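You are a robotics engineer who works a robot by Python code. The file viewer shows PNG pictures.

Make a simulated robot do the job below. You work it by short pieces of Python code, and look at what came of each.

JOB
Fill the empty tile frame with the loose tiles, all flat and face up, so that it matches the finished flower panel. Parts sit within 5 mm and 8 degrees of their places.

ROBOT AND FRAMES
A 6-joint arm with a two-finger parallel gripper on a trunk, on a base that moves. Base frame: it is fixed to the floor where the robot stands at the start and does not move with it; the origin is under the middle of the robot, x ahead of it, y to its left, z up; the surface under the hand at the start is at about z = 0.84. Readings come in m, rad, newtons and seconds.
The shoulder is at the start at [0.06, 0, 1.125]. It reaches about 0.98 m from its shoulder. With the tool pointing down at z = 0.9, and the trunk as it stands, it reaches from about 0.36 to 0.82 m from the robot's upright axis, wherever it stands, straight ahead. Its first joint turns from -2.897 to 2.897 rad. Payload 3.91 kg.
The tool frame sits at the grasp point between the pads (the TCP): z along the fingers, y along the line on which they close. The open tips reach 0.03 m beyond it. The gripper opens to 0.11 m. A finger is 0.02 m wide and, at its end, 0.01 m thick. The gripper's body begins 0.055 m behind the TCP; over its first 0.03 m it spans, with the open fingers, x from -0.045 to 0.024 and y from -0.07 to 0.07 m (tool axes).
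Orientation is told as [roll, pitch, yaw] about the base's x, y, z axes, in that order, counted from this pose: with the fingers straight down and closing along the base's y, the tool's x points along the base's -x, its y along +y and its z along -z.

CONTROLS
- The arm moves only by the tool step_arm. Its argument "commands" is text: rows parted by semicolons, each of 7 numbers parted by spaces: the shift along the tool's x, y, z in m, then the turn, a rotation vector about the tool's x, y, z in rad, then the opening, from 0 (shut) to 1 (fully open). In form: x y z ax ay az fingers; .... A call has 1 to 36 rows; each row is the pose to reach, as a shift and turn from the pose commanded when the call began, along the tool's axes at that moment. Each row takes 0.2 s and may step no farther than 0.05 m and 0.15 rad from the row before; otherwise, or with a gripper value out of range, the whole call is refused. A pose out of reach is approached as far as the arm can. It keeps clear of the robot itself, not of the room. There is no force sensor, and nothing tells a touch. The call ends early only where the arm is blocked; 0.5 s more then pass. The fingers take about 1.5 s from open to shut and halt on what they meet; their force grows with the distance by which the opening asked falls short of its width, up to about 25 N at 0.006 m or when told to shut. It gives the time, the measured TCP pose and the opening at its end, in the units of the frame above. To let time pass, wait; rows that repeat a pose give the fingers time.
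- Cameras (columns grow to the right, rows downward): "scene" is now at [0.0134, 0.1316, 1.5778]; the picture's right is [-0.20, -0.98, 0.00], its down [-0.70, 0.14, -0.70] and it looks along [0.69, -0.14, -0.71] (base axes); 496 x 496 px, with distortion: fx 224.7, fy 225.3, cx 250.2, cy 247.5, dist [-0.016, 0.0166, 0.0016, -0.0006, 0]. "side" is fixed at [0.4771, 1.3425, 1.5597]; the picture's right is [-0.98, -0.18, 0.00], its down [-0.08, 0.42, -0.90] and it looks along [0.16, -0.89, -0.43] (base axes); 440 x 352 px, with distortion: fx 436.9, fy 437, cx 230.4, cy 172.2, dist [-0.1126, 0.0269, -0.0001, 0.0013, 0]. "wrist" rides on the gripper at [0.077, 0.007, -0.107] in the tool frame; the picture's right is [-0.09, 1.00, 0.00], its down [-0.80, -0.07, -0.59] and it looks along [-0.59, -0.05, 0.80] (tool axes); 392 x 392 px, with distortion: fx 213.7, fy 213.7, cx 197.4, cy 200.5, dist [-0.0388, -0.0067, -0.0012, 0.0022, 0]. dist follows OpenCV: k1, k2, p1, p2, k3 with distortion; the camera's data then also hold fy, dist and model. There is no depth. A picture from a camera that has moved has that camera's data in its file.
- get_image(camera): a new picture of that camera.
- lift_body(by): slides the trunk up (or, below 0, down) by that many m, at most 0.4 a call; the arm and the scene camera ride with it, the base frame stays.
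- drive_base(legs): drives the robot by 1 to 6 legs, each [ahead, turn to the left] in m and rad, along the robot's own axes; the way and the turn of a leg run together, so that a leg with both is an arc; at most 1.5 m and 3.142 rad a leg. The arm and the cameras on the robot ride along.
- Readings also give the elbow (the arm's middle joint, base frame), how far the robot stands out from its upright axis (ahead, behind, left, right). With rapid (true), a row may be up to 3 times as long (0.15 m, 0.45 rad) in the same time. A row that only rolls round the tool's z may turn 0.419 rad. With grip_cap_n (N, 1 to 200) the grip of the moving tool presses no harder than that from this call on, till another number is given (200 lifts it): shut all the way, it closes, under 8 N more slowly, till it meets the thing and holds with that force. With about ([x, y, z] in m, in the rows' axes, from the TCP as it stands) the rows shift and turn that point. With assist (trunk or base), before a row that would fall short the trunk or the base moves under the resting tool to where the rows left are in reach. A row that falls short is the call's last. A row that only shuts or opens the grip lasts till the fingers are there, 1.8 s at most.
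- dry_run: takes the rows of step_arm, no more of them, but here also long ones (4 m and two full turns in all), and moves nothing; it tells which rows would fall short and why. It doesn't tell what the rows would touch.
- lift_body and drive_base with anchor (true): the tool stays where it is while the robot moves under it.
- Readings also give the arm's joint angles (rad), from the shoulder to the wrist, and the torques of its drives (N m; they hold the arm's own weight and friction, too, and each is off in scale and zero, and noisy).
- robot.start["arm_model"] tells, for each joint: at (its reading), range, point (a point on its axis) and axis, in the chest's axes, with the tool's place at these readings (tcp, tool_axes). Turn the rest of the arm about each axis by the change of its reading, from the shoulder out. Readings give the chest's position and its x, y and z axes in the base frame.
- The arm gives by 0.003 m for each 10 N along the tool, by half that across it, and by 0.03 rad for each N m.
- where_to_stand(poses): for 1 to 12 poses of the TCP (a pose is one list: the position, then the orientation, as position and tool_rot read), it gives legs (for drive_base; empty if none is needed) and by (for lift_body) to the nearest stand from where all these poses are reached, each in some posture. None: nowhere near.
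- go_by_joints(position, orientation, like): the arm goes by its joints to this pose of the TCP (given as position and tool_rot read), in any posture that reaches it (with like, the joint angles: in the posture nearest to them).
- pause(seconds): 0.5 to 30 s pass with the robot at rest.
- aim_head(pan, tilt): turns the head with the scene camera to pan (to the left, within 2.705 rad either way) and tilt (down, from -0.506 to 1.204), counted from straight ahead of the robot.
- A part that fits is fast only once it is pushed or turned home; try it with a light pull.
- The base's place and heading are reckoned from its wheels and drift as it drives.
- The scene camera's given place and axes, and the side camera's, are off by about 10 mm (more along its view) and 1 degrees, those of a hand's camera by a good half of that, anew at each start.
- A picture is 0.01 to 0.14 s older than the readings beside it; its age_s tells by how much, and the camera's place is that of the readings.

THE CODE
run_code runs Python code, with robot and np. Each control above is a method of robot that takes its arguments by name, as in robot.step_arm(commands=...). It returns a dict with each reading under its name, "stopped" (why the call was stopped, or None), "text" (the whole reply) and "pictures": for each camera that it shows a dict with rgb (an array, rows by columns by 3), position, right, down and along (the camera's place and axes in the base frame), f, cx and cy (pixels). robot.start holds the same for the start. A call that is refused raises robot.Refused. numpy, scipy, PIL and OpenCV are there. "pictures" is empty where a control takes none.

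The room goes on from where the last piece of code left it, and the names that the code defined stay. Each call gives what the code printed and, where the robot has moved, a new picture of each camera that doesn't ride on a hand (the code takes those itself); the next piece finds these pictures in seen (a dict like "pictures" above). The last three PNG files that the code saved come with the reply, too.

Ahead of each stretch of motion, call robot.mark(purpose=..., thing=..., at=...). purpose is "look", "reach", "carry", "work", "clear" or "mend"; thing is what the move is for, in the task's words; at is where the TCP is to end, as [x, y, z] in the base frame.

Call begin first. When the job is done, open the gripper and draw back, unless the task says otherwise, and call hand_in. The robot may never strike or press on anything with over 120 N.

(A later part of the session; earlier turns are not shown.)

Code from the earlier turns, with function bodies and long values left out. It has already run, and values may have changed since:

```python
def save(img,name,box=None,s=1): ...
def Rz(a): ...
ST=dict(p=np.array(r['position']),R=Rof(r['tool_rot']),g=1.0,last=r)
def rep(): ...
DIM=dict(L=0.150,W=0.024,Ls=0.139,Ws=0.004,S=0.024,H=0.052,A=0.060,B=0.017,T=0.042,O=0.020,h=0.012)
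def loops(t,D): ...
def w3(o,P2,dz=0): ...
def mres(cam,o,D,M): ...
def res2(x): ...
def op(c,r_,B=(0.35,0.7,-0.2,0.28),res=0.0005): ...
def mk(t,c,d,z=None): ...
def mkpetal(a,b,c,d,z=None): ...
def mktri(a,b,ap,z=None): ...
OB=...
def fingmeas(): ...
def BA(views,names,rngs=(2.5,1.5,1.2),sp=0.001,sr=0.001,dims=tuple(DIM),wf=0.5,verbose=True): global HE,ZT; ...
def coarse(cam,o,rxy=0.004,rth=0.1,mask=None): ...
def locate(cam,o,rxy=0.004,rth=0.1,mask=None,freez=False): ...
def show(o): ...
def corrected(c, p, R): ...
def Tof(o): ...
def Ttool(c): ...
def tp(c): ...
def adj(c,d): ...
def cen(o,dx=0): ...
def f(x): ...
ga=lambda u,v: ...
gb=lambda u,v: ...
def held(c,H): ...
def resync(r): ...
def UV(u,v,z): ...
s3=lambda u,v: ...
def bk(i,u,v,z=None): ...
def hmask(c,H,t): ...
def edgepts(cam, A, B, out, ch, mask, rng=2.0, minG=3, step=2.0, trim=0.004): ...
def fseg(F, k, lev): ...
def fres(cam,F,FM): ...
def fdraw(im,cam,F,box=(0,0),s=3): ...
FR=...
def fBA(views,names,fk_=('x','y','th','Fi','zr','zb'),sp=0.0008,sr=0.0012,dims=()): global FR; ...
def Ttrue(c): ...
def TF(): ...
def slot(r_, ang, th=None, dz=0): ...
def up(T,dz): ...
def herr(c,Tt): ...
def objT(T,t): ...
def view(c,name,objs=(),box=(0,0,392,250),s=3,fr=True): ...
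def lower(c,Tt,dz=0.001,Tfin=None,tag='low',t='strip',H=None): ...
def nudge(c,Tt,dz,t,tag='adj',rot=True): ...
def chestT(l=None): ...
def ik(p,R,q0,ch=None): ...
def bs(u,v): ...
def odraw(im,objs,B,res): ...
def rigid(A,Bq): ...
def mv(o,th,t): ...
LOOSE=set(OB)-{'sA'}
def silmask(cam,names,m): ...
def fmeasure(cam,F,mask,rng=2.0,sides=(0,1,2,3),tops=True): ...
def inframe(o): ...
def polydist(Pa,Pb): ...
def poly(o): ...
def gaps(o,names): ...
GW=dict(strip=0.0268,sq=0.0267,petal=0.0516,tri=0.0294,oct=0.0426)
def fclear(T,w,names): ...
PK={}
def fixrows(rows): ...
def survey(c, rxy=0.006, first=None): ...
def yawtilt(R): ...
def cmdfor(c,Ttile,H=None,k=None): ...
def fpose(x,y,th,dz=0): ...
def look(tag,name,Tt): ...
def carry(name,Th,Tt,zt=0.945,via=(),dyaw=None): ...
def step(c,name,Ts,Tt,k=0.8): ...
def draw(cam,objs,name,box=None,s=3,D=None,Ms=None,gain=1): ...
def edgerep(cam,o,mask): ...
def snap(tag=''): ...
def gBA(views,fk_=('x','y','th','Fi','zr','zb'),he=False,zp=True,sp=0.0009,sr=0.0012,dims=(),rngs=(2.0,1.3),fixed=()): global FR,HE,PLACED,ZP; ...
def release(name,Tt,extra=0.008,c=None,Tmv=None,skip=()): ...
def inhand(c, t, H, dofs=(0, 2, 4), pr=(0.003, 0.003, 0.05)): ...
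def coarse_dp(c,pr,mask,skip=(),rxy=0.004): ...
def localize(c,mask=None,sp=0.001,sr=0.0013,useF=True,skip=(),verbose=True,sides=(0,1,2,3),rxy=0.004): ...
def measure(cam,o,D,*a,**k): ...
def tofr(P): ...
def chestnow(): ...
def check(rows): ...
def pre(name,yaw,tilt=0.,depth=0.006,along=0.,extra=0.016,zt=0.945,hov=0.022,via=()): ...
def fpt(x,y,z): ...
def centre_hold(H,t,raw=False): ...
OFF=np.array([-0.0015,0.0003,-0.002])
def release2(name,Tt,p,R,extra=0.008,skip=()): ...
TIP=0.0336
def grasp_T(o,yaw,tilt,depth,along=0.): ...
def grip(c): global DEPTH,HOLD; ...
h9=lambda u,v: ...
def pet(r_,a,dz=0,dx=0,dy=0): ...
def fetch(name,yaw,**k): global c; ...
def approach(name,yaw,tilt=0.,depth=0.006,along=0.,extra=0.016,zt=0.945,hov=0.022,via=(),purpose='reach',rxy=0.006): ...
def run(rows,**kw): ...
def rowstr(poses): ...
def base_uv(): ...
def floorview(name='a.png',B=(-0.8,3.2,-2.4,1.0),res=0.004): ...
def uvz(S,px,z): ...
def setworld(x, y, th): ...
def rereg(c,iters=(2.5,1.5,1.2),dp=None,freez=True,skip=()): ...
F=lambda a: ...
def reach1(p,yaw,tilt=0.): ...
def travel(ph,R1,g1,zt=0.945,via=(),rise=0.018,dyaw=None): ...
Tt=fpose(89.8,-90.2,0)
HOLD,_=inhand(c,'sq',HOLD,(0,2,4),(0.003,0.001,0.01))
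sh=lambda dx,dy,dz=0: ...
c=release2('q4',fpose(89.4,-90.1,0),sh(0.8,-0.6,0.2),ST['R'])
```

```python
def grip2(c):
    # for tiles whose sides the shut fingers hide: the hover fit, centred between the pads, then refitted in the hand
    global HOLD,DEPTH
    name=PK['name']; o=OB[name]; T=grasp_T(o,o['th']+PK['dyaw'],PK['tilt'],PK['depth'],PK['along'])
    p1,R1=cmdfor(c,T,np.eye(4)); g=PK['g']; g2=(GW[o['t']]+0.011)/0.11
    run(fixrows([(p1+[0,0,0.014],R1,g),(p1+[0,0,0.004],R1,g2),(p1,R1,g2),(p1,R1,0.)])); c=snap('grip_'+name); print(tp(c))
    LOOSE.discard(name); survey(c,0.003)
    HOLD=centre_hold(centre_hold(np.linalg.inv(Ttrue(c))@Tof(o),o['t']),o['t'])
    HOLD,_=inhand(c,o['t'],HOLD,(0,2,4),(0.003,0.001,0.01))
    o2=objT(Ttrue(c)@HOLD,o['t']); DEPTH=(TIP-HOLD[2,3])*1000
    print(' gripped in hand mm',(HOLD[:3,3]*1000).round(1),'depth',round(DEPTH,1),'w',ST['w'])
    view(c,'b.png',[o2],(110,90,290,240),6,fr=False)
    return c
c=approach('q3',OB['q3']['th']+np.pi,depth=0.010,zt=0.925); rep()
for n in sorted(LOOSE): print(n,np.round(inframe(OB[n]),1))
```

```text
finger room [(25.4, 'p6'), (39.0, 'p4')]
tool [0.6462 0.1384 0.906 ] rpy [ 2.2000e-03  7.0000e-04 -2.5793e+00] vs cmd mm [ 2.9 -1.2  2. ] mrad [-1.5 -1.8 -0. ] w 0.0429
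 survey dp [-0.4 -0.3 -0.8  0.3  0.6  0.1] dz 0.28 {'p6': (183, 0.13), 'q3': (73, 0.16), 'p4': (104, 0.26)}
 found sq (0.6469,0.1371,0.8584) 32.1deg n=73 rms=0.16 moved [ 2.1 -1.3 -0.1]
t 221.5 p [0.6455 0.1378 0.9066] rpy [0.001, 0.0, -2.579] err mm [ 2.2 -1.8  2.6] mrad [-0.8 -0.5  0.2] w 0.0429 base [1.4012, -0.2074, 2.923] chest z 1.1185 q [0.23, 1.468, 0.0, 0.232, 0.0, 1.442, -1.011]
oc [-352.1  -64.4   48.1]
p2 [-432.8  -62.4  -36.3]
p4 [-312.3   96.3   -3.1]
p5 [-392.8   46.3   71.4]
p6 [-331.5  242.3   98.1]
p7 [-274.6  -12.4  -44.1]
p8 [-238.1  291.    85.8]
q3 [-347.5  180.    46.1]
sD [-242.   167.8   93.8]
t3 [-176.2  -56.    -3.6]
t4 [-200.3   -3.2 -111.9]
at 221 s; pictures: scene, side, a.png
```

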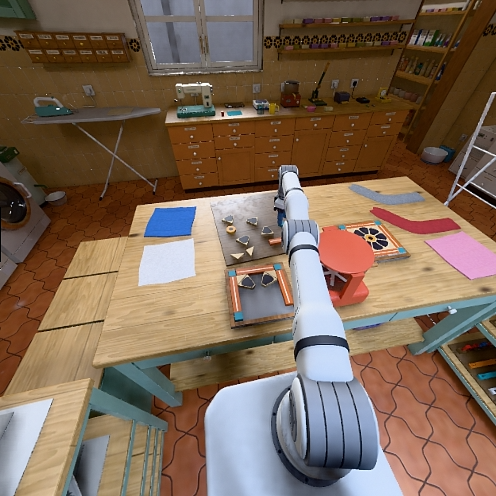

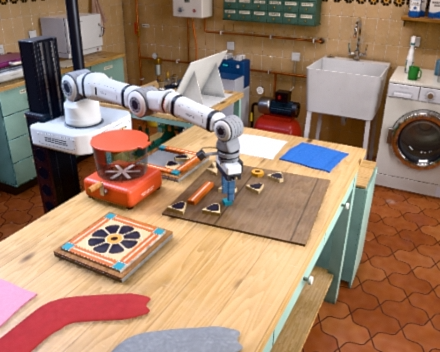

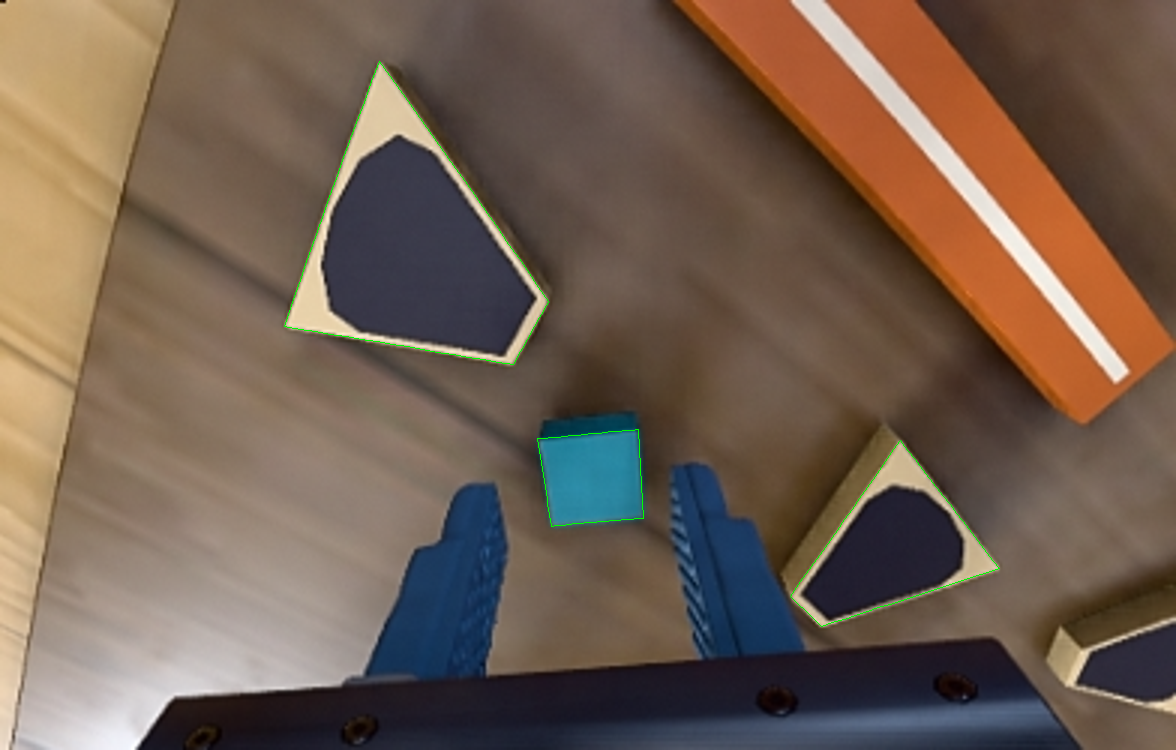

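```python
c=grip2(c); rep(); assert abs(ST['w']-GW['sq'])<0.002 and 8<DEPTH<13
print('slot: strip end',[round(float(v),1) for v in (((poly(OB['sB'])-[FR['x'],FR['y']])@Rz(FR['th'])[:2,:2])[:,0]*1000)])
Tt=fpose(89.9,90.2,0)
c=carry('q3',fpose(89.5,89,0,21),Tt,zt=0.925,via=[fpt(-70,70,0.925)]); rep()
inhand(c,'sq',HOLD);
```

```text
tool [0.6479 0.1379 0.8837] rpy [ 2.3000e-03  3.2000e-03 -2.5819e+00] vs cmd mm [ 3.  -0.6  1.5] mrad [-0.8 -4.5 -1.1] w 0.0261
 survey dp [ 0.3 -0.4 -0.2 -0.2  0.6  1.5] dz 0.2 {'p6': (205, 0.1)}
 in hand: med|r| before 0.83 after 0.08 change {0: np.float64(0.5), 2: np.float64(-0.3), 4: np.float64(-2.2)} n 37
 gripped in hand mm [-0.8 -0.6 25.4] depth 8.2 w 0.0261
t 222.9 p [0.6484 0.1372 0.8858] rpy [0.002, 0.002, -2.579] err mm [ 3.5 -1.3  3.6] mrad [-1.2 -3.3  1.8] w 0.0261 base [1.4012, -0.2074, 2.923] chest z 1.1299 q [0.229, 1.461, 0.0, 0.335, 0.0, 1.349, -1.009]
slot: strip end [75.5, -74.2, -74.3, 75.4]
 loc dp [-0.1  0.2 -1.6  2.5 -1.3  3.6] med|r| 0.29 {'sC': (35, 0.24), 'sB': (15, 0.15), 'q4': (7, 0.34)} [(0, 0, 85, -0.04)]
 held tile off target (frame axes) mm [ 1.66 -2.2  25.56] mrad [ 1.1 -1.6  6.9]
 seen-cmd [ 3.2 -2.7  3.1] held at [91.6 88.   0.4] slip [ 0.1  0.  -0.1] gaps {'sB': 2.6, 'rimN': -0.8, 'rimW': 2.7} w 0.0259 tq -14.39
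t 226.3 p [ 1.0518 -0.0581  0.9165] rpy [0.002, 0.002, 2.901] err mm [ 3.6 -2.   4.5] mrad [-0.2 -1.5  2.9] w 0.0259 base [1.4012, -0.2074, 2.923] chest z 1.1299 q [0.225, 0.442, 0.0, 2.48, 0.009, 0.22, -0.213]
 in hand: med|r| before 0.06 after 0.06 change {0: np.float64(0.0), 2: np.float64(-0.0), 4: np.float64(-0.1)} n 17
at 226 s; pictures: scene, side, b.png, c.png
```

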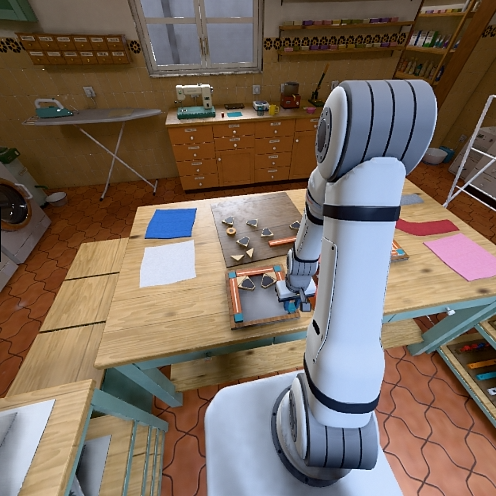

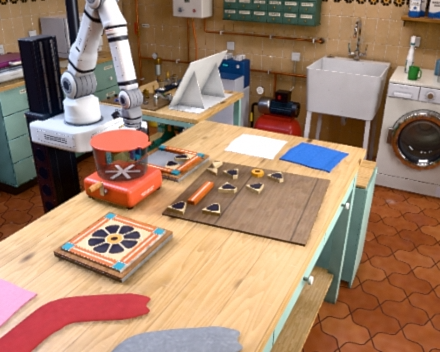

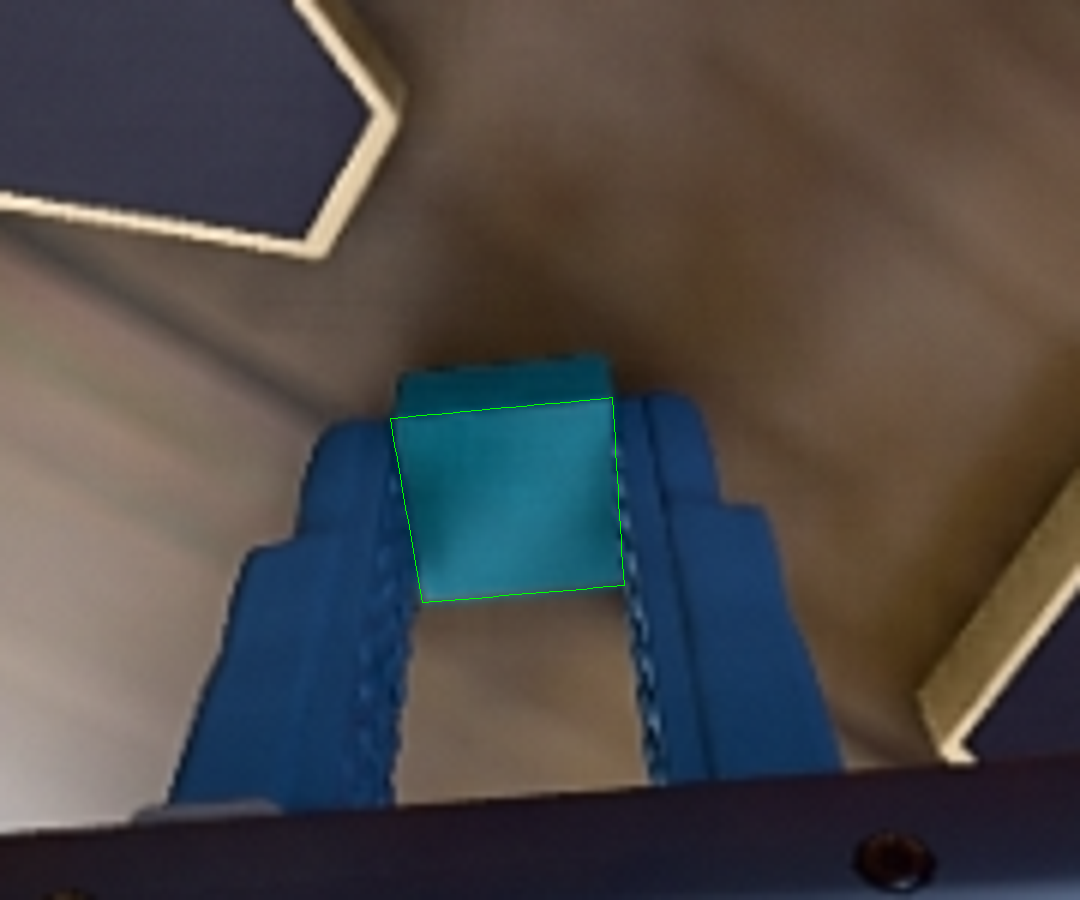

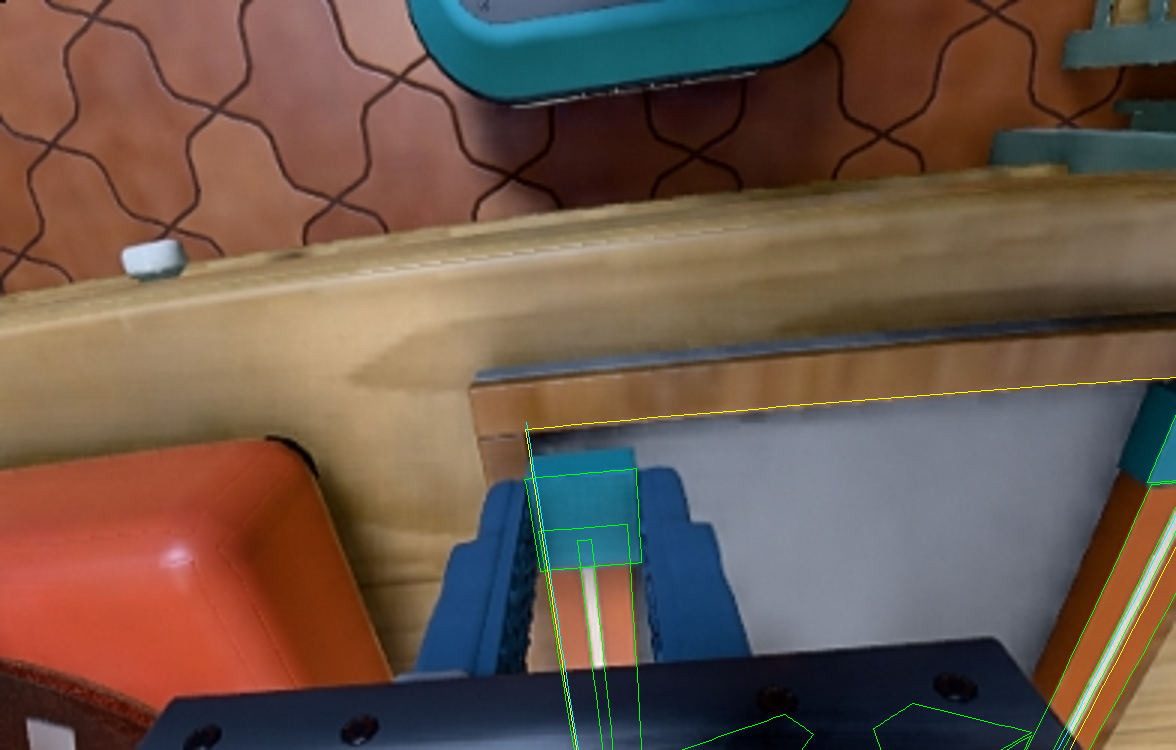

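```python
d=np.array([0.001,-0.0005,0.0042]); ST['p']=ST['p']+d; c['pc']=c['pc']+d
c=step(c,'q3',[fpose(91.6,89.6,0,18),fpose(91.4,89.8,0,9)],Tt,k=0.6); rep()
```

```text
loc dp [-1.   0.  -1.3  1.9 -0.7  3.4] med|r| 0.36 {'sC': (24, 0.24), 'sB': (11, 0.08)} [(0, 0, 68, -0.06)]
 held tile off target (frame axes) mm [ 1.88 -1.21  7.61] mrad [ 1.2 -1.7 -3.7]
 seen-cmd [ 2.1 -2.7 -2.7] held at [91.8 89.  -0.2] slip [ 0.1 -0.   0.5] gaps {'sB': 2.9, 'rimN': -1.0, 'rimW': 1.8} w 0.0259 tq -15.76
t 227.1 p [ 1.0512 -0.0576  0.8993] rpy [0.002, 0.002, 2.892] err mm [ 1.4 -2.4 -0.5] mrad [ 0.2 -2.6 -1.9] w 0.0259 base [1.4012, -0.2074, 2.923] chest z 1.1299 q [0.229, 0.497, 0.0, 2.477, 0.012, 0.168, -0.209]
at 227 s; pictures: scene, side, c.png
```

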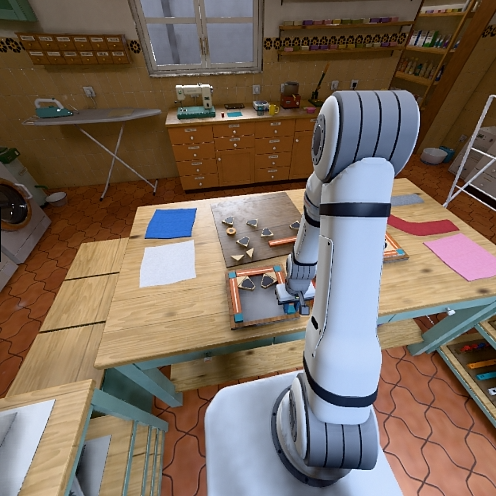

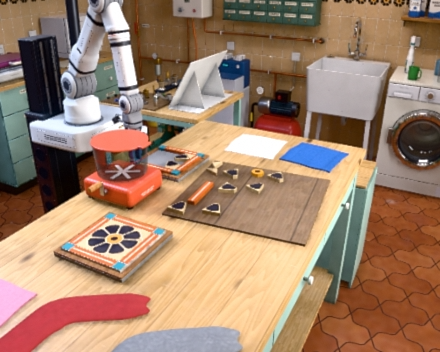

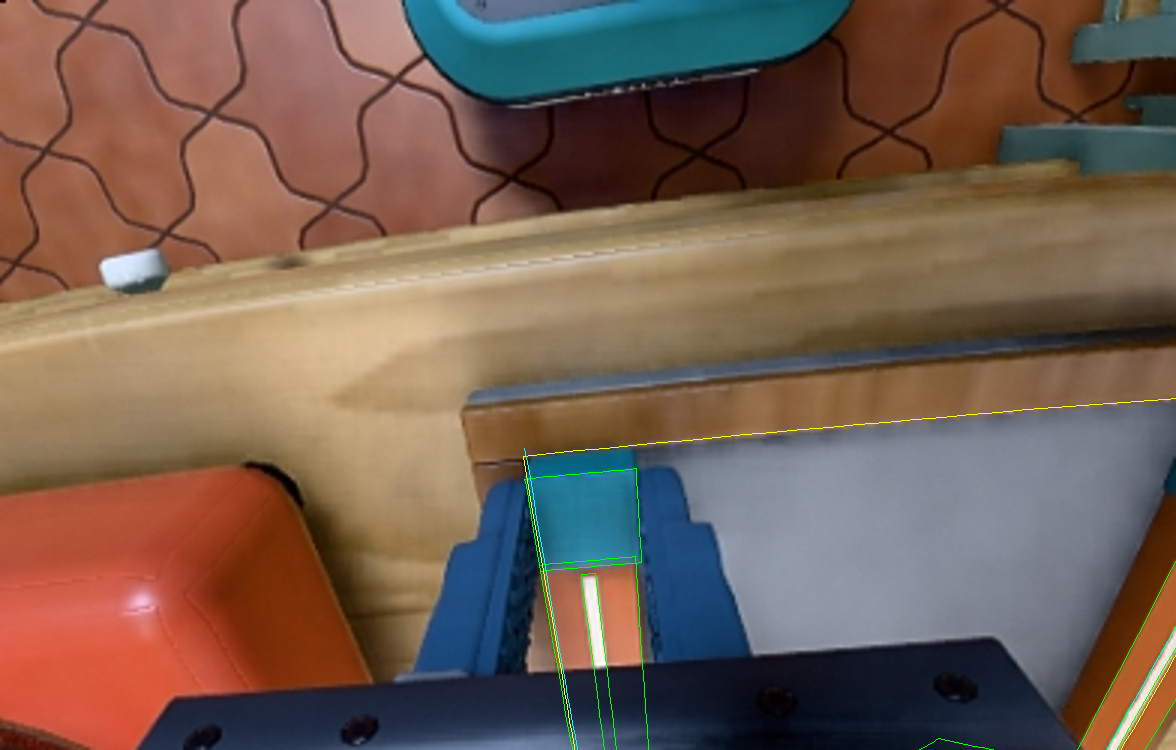

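```python
c=step(c,'q3',[fpose(89.8,89.8,0,7.6),fpose(89.8,89.8,0,7),fpose(89.9,89.9,0,1.8)],Tt,k=0.8); rep()
```

```text
loc dp [-0.1  0.  -1.4  1.8  0.3  1.4] med|r| 0.34 {'sC': (20, 0.22), 'sB': (11, 0.07)} [(0, 0, 65, -0.16)]
 held tile off target (frame axes) mm [-0.02  0.32  2.93] mrad [ 0.7 -0.5 -2.6]
 seen-cmd [ 2.1 -1.8 -1.3] held at [89.9 90.5 -0.1] slip [ 0.3  0.  -0.9] gaps {'sB': 1.0, 'rimN': 0.9, 'rimW': 0.3} w 0.0259 tq -15.14
t 228.2 p [ 1.0504 -0.0557  0.8931] rpy [0.002, 0.0, 2.892] err mm [ 2.  -1.6 -0.6] mrad [ 1.2 -2.1 -5.7] w 0.0259 base [1.4012, -0.2074, 2.923] chest z 1.1299 q [0.232, 0.515, 0.0, 2.47, 0.016, 0.157, -0.218]
at 228 s; pictures: scene, side, c.png
```

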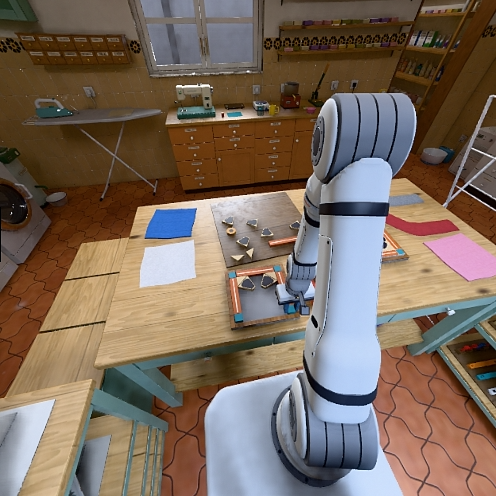

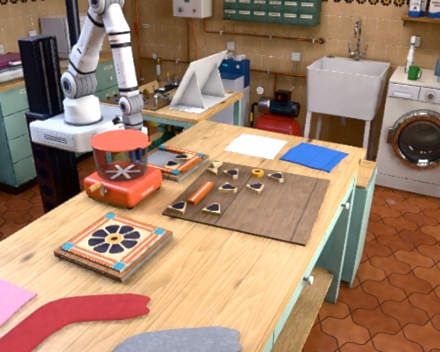

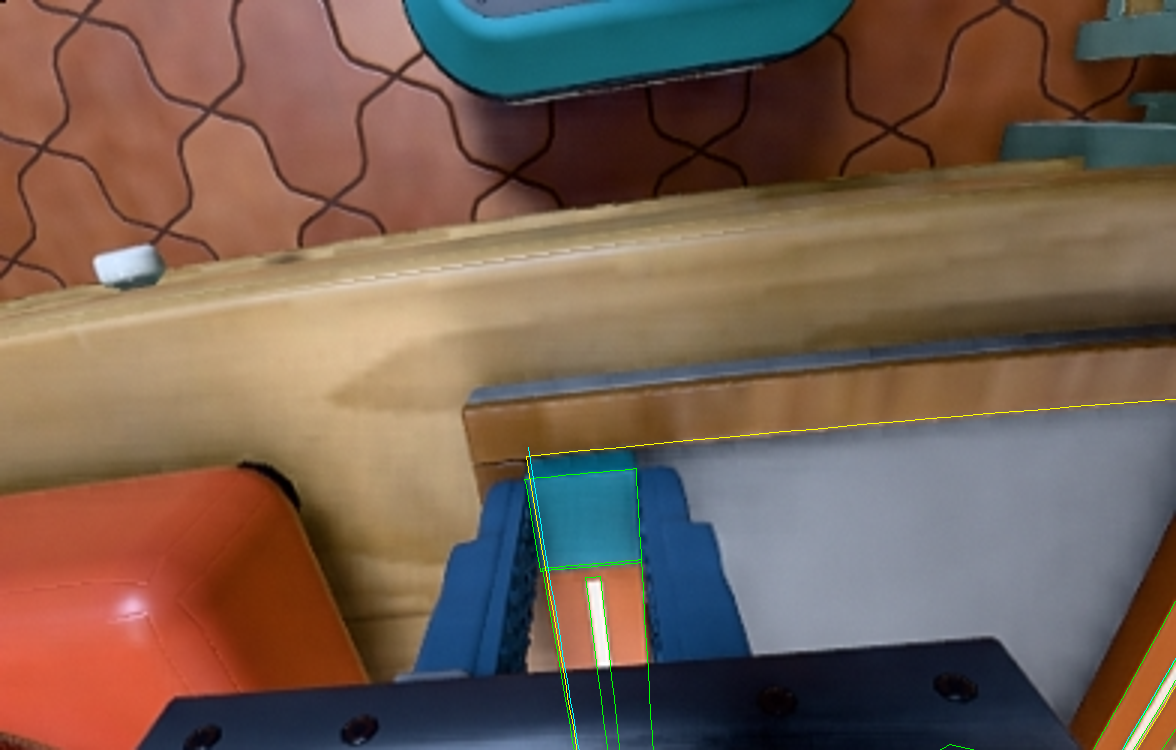

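```python
c=release2('q3',Tt,None,ST['R'])
o=OB['q3']; assert np.hypot(*(np.array(inframe(o)[:2])-[90,90]))<2.5 and o['rms']<0.3
c=approach('sD',OB['sD']['th'],depth=0.010,zt=0.925,via=[fpt(-70,62,0.925)]); rep()
for n in sorted(LOOSE): print(n,np.round(inframe(OB[n]),1))
```

```text
loc dp [-0.1  0.7 -1.6  0.6  0.1  1.1] med|r| 0.33 {'sC': (20, 0.23), 'sB': (31, 0.22)} [(0, 0, 62, -0.17)]
 released q3 sq (1.0503,-0.0554,0.8641) -14.1deg n=78 rms=0.27 in frame [90.4 90.4 -0.2] target [89.9 90.2  0. ] gaps {'sB': 1.6, 'rimN': 0.4, 'rimW': 0.4} free z 0.8634 tq -14.88
 finger room [(73.1, 'p4'), (31.9, 'p4')]
tool [0.747  0.1006 0.9039] rpy [8.0000e-04 1.6000e-03 1.3936e+00] vs cmd mm [ 2.2 -0.4 -0.2] mrad [-1.5  1.1 -0.5] w 0.0427
 survey dp [ 0.8  1.  -0.6 -0.3 -0.9  0.7] dz 0.57 {'sD': (200, 0.16), 'p4': (180, 0.19)}
 found strip (0.7480,0.0985,0.8584) 79.8deg n=200 rms=0.16 moved [ 1.6 -1.4 -0.1]
t 232.3 p [0.7486 0.1026 0.9044] rpy [-0.001, 0.002, 1.395] err mm [3.7 1.6 0.4] mrad [-2.1 -0.6  0.9] w 0.0427 base [1.4012, -0.2074, 2.923] chest z 1.1299 q [0.248, 0.993, 0.0, 1.265, 0.002, 0.885, 1.279]
oc [-352.1  -64.4   48.1]
p2 [-432.8  -62.4  -36.3]
p4 [-311.5   96.7   -3.2]
p5 [-392.8   46.3   71.4]
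p6 [-331.9  243.7   98.1]
p7 [-274.6  -12.4  -44.1]
p8 [-238.1  291.    85.8]
sD [-240.1  166.8   93.8]
t3 [-176.2  -56.    -3.6]
t4 [-200.3   -3.2 -111.9]
at 232 s; pictures: scene, side, c.png, a.png
```

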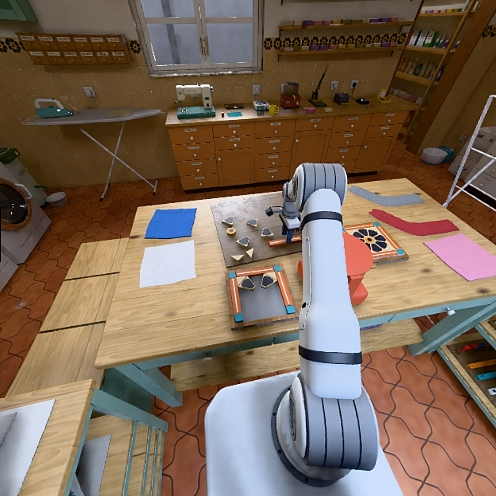

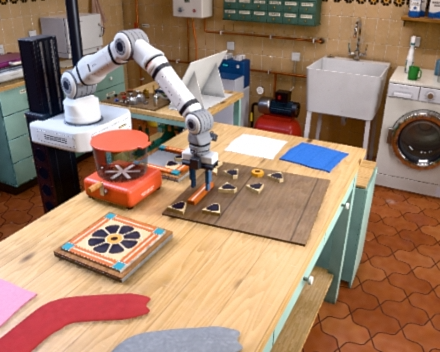

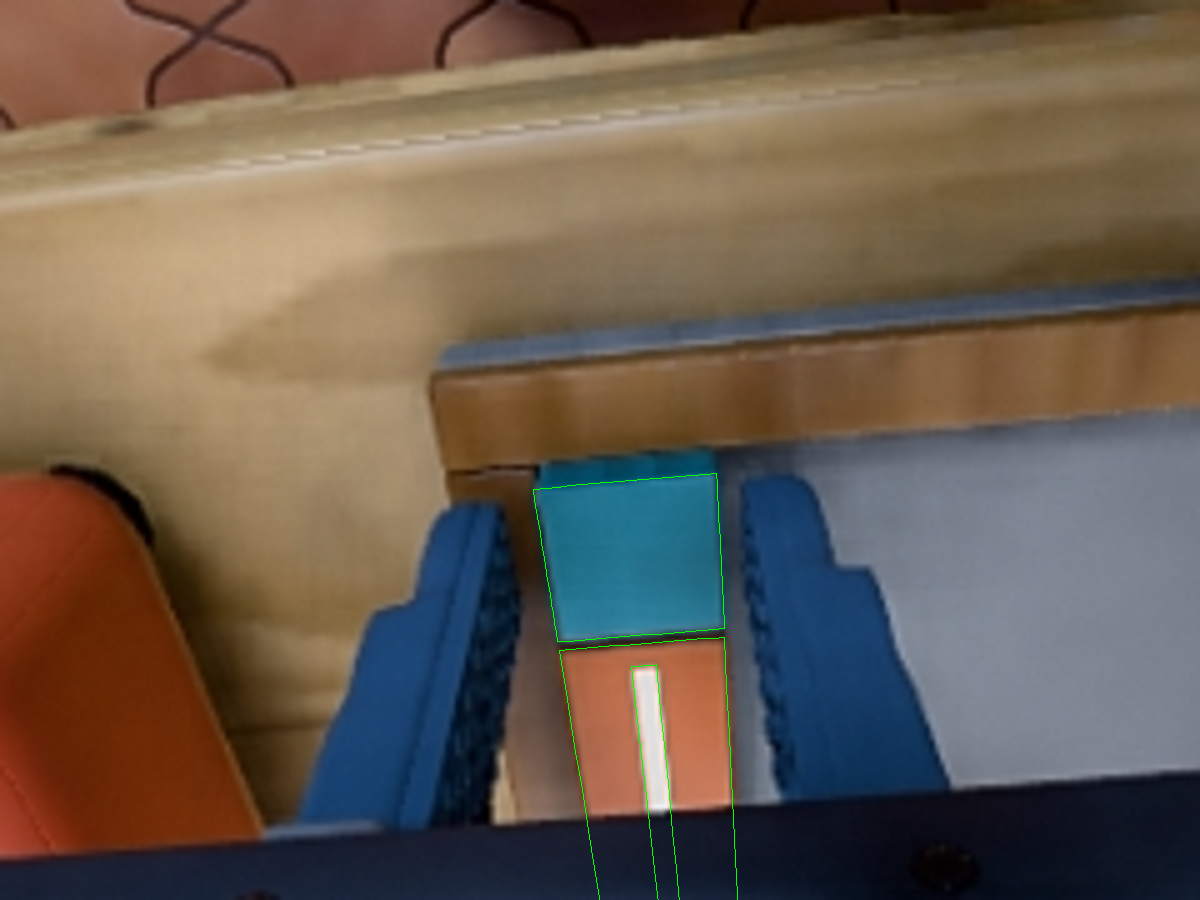

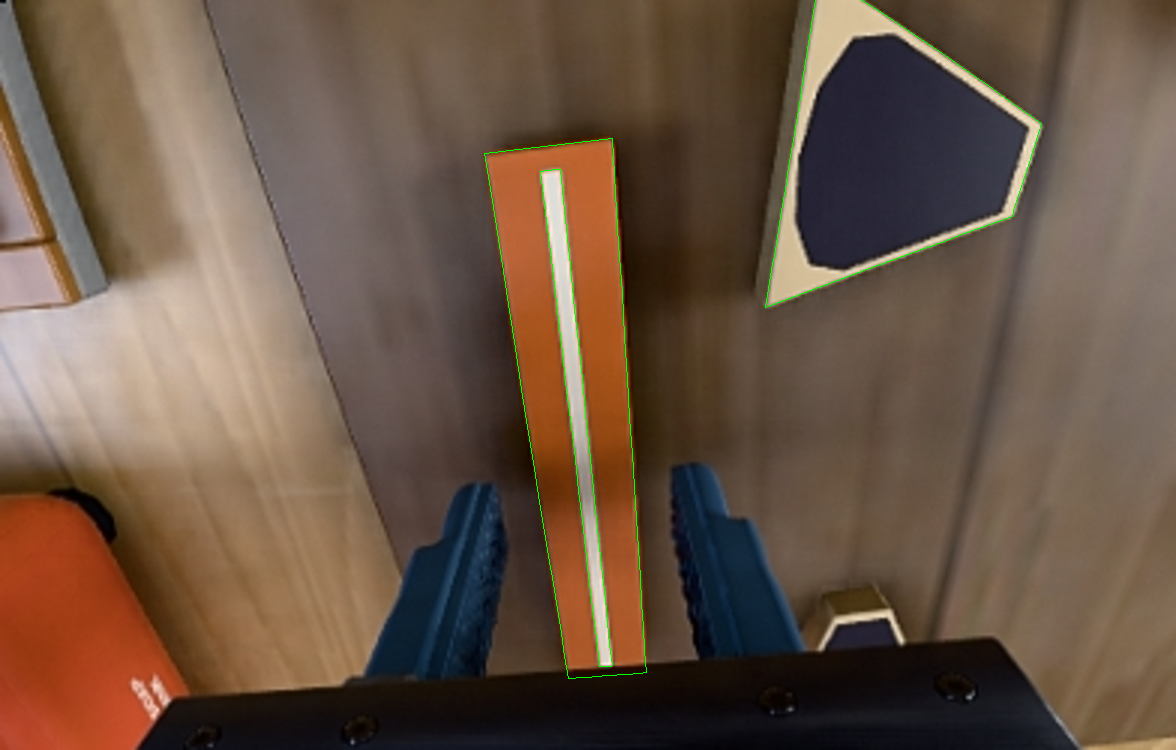

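```python
c=grip(c); rep(); assert abs(ST['w']-GW['strip'])<0.002 and 8<DEPTH<13 and abs(HOLD[1,3])<0.002
Tt=fpose(90.1,0.4,90)
c=carry('sD',fpose(87.5,0.6,90,22),Tt,zt=0.925,via=[fpt(-165,65,0.925)]); rep()
inhand(c,'strip',HOLD);
```

```text
tool [0.7489 0.0983 0.8829] rpy [7.0000e-04 2.7000e-03 1.3937e+00] vs cmd mm [ 3.2 -0.5 -0.3] mrad [-3.5  1.2  0.7] w 0.0258
 survey dp [-0.3  0.  -0.8  0.2 -0.9  0.6] dz -0.15 {'sD': (167, 0.21), 'p4': (200, 0.12)}
 gripped strip (0.7490,0.0975,0.8584) 79.8deg n=167 rms=0.21 free z 0.8598 in hand mm [ 0.6 -0.6 23.6] yaw off -0.1 depth 10.0
t 233.9 p [0.7483 0.0983 0.8844] rpy [-0.001, 0.002, 1.395] err mm [ 2.6 -0.5  1.2] mrad [-3.  -0.5  2. ] w 0.0258 base [1.4012, -0.2074, 2.923] chest z 1.1299 q [0.244, 1.021, 0.0, 1.272, 0.002, 0.848, 1.283]
 loc dp [-0.3  0.6  0.2  0.2 -1.   1.3] med|r| 0.13 {'sA': (23, 0.31), 'q1': (22, 0.07), 'sC': (105, 0.12), 't1': (6, 0.54), 't2': (33, 0.09), 'p3': (56, 0.24), 'p1': (73, 0.11), 'q4': (36, 0.11)} []
 held tile off target (frame axes) mm [-1.28 -1.51 20.16] mrad [-1.6 -3.   2.2]
 seen-cmd [ 2.3 -3.1 -3.3] held at [88.8 -1.1 90.1] slip [ 0.  -0.1 -0. ] gaps {'sB': 3.5, 'sC': 1.9, 'q3': 3.2, 'q4': 0.2, 'rimN': 1.9} w 0.0258 tq -15.71
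t 236.7 p [ 1.0271 -0.1407  0.9093] rpy [-0.003, 0.005, 1.331] err mm [ 3.2 -0.8 -1.9] mrad [-3.2 -2.1  2.1] w 0.0258 base [1.4012, -0.2074, 2.923] chest z 1.1299 q [-0.044, 0.464, 0.0, 2.482, 0.021, 0.199, 1.616]
 in hand: med|r| before 0.18 after 0.12 change {0: np.float64(-0.3), 2: np.float64(0.2), 4: np.float64(4.5)} n 169
at 237 s; pictures: scene, side, b.png, c.png
```

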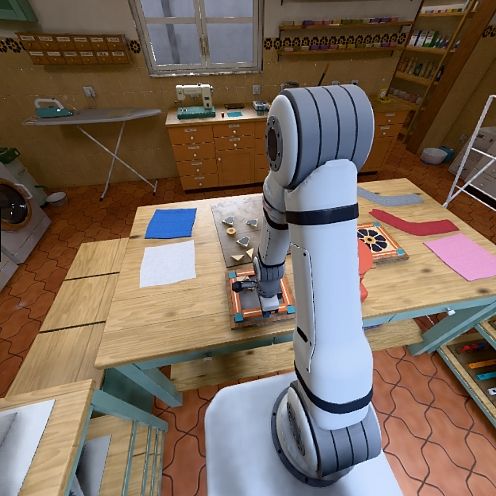

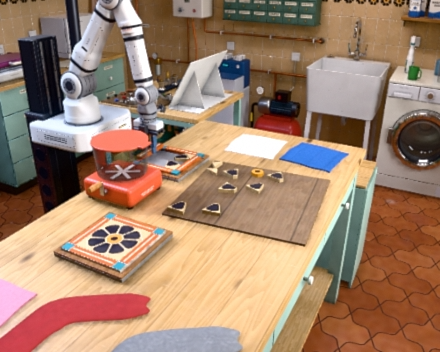

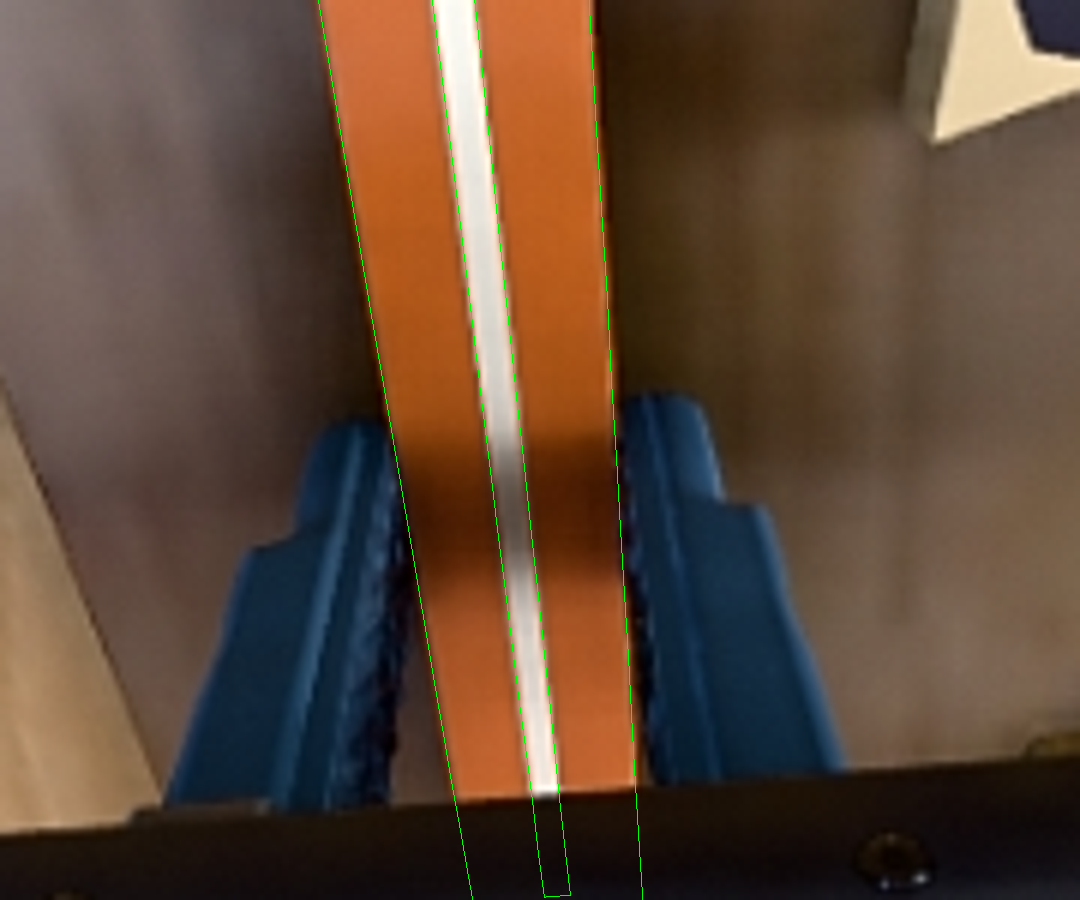

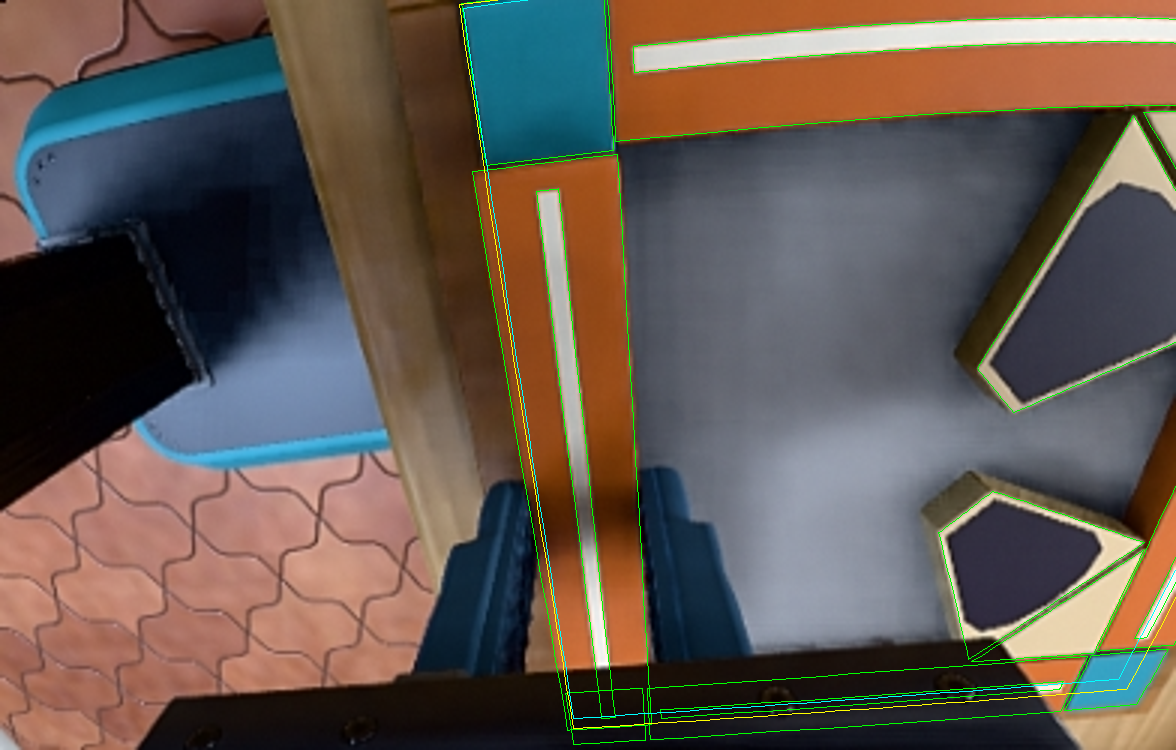

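```python
OFF[:]=[0.002,-0.002,-0.002]
HOLD,_=inhand(c,'strip',HOLD,(0,2,4),(0.003,0.001,0.02))
c=step(c,'sD',[fpose(89.8,0.4,90,19),fpose(89.8,0.4,90,16.5),fpose(89.8,0.4,90,8.5)],Tt,k=0.7); rep()
```

```text
in hand: med|r| before 0.18 after 0.12 change {0: np.float64(-0.3), 2: np.float64(0.2), 4: np.float64(3.7)} n 168
 loc dp [-0.5  0.   0.3  0.4 -0.7  0.4] med|r| 0.14 {'sA': (10, 0.52), 'q1': (18, 0.09), 'sC': (82, 0.17), 'sB': (5, 0.04), 't2': (31, 0.05), 'p3': (51, 0.27), 'p1': (60, 0.09), 'q4': (34, 0.14)} []
 held tile off target (frame axes) mm [-0.38  0.03  8.43] mrad [-5.6 -2.5  3. ]
 seen-cmd [ 2.1 -2.6 -3. ] held at [89.7  0.4 90.2] slip [-0.   0.1 -0. ] gaps {'sB': 2.1, 'sC': 3.6, 'q3': 1.7, 'q4': 1.8, 'rimN': 1.0} w 0.0258 tq -15.93
t 237.7 p [ 1.0268 -0.1399  0.8975] rpy [-0.003, 0.005, 1.331] err mm [ 1.4 -1.  -1.4] mrad [-8.4 -3.   3.6] w 0.0258 base [1.4012, -0.2074, 2.923] chest z 1.1299 q [-0.038, 0.501, 0.0, 2.482, 0.024, 0.162, 1.606]
at 238 s; pictures: scene, side, c.png
```

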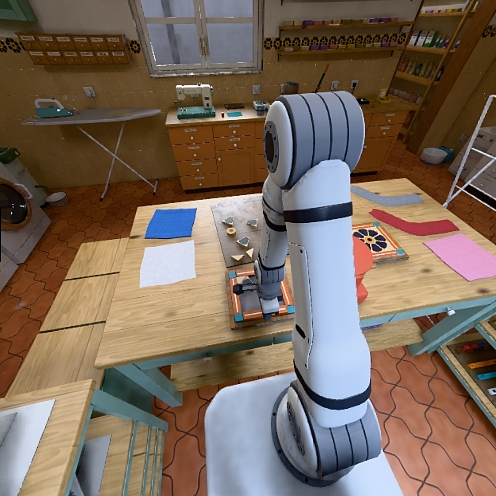

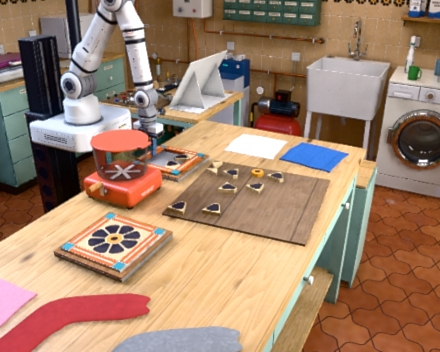

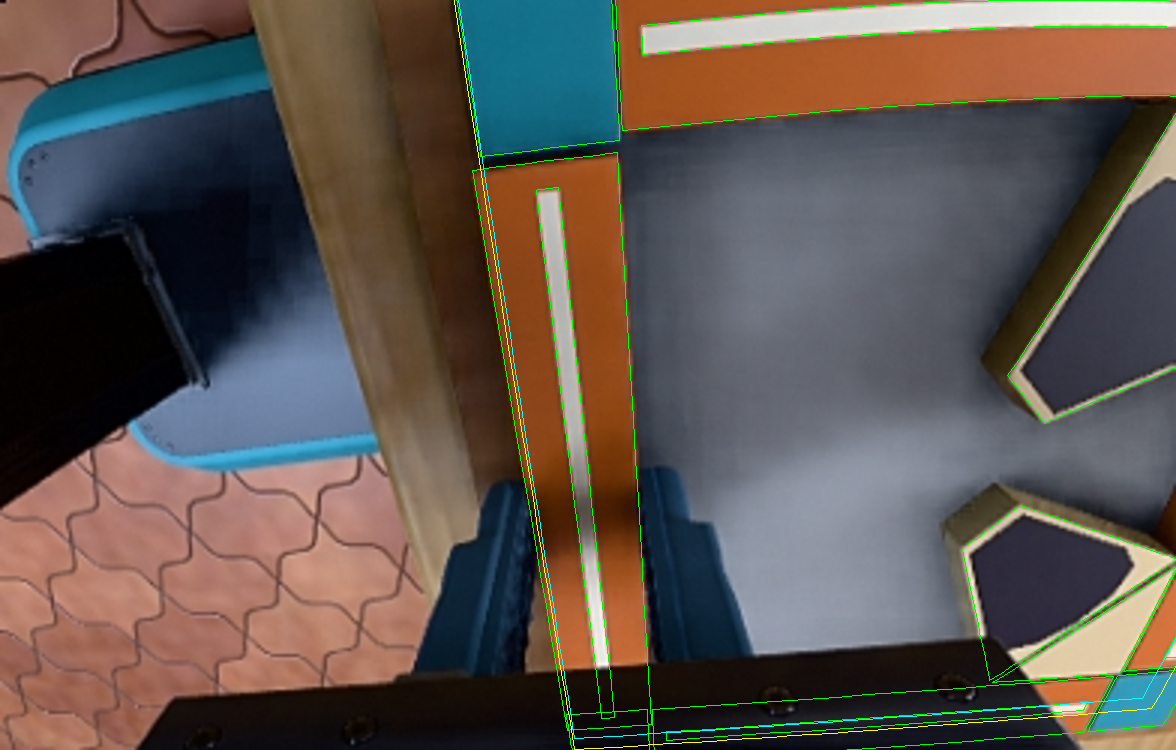

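```python
c=step(c,'sD',[fpose(89.9,0.4,90,5),fpose(90.1,0.4,90,2.6)],Tt,k=0.85); rep()
```

```text
loc dp [ 0.6 -0.7 -1.5  0.1 -0.1  1.3] med|r| 0.14 {'sA': (6, 0.53), 'q1': (19, 0.06), 'sC': (80, 0.2), 'sB': (8, 0.04), 't2': (27, 0.07), 'p3': (47, 0.3), 'p1': (55, 0.09), 'q4': (35, 0.15)} []
 held tile off target (frame axes) mm [ 0.28 -0.28  3.76] mrad [ 5.7  3.2 -5.9]
 seen-cmd [ 2.4 -3.  -1.7] held at [90.4  0.1 89.7] slip [-0.   0.1 -0.1] gaps {'sB': 3.0, 'sC': 3.4, 'q3': 2.0, 'q4': 1.4, 'rimN': 0.1} w 0.0258 tq -15.17
t 238.6 p [ 1.0281 -0.1416  0.8919] rpy [0.003, -0.006, 1.323] err mm [ 2.2 -2.4 -1.1] mrad [-1.2 -0.5 -2.1] w 0.0258 base [1.4012, -0.2074, 2.923] chest z 1.1299 q [-0.047, 0.515, 0.0, 2.487, -0.049, 0.138, 1.696]
at 239 s; pictures: scene, side, c.png
```

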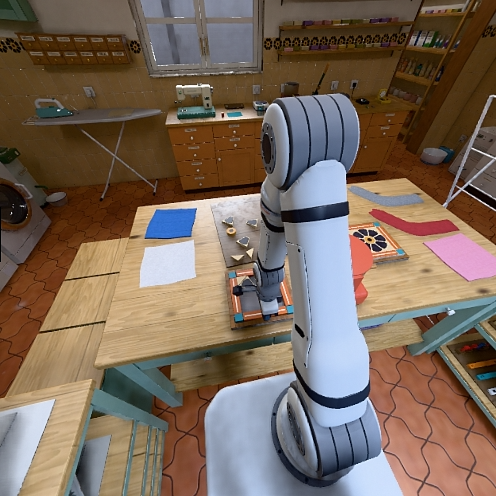

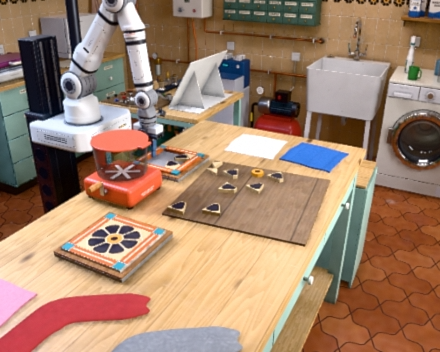

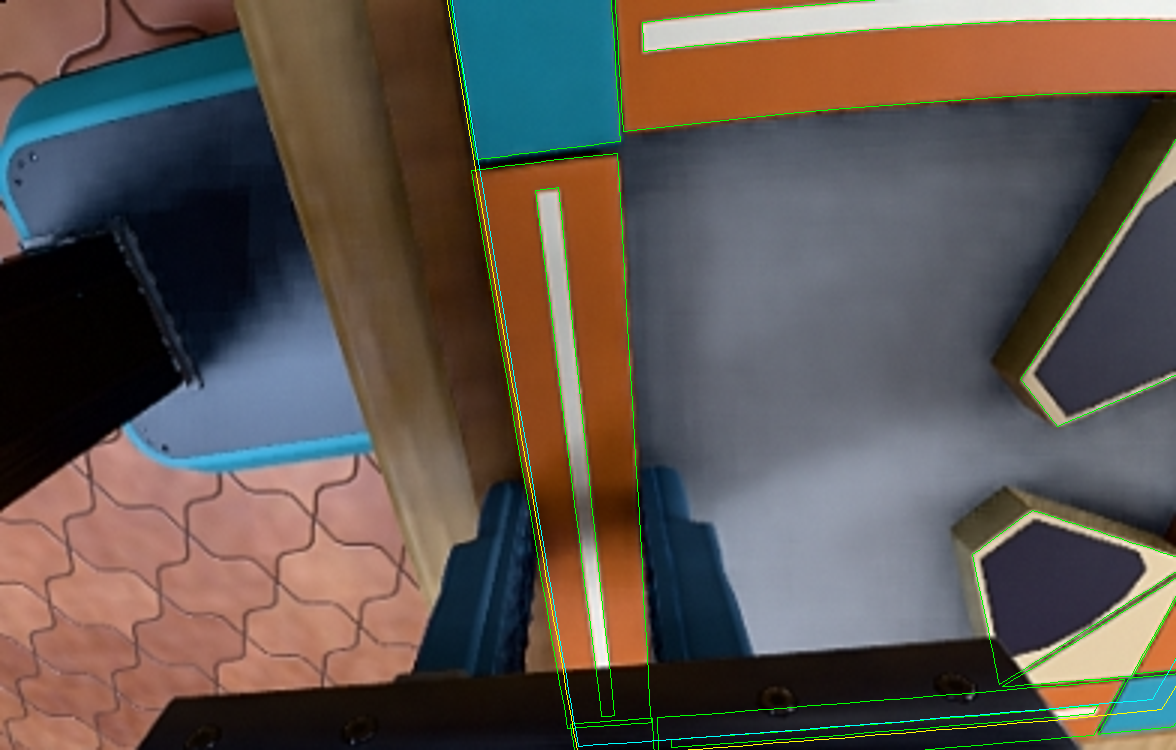

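```python
c=release2('sD',Tt,sh(-0.2,0.1,-1.2),ST['R'])
o=OB['sD']; assert np.hypot(*(np.array(inframe(o)[:2])-[90,0]))<2.5 and o['rms']<0.3
print(fclear(grasp_T(OB['t3'],OB['t3']['th']+np.pi/2,0,0.0105),GW['tri']+0.016,LOOSE-{'t3'}))
c=approach('t3',OB['t3']['th']+np.pi/2,depth=0.0105,zt=0.925); rep()
print(loops('tri',DIM)[0]*1000)
```

```text
loc dp [ 1.2 -0.3 -1.7  0.3 -1.2  1.3] med|r| 0.15 {'sA': (6, 0.56), 'q1': (19, 0.11), 'sC': (68, 0.18), 'sB': (9, 0.06), 't2': (28, 0.07), 'p3': (47, 0.22), 'p1': (54, 0.11), 'q4': (50, 0.18)} []
 released sD strip (1.0283,-0.1414,0.8641) 75.7deg n=196 rms=0.31 in frame [89.8  1.6 89.7] target [90.1  0.4 90. ] gaps {'sB': 1.6, 'sC': 4.7, 'q3': 0.5, 'q4': 2.9, 'rimN': 0.7} free z 0.8662 tq -15.75
Traceback (most recent call last):
  File "code111", line 2, in <module>
    o=OB['sD']; assert np.hypot(*(np.array(inframe(o)[:2])-[90,0]))<2.5 and o['rms']<0.3
                       ^^^^^^^^^^^^^^^^^^^^^^^^^^^^^^^^^^^^^^^^^^^^^^^^^^^^^^^^^^^^^^^^^
AssertionError
at 239 s; pictures: scene, side, c.png
```

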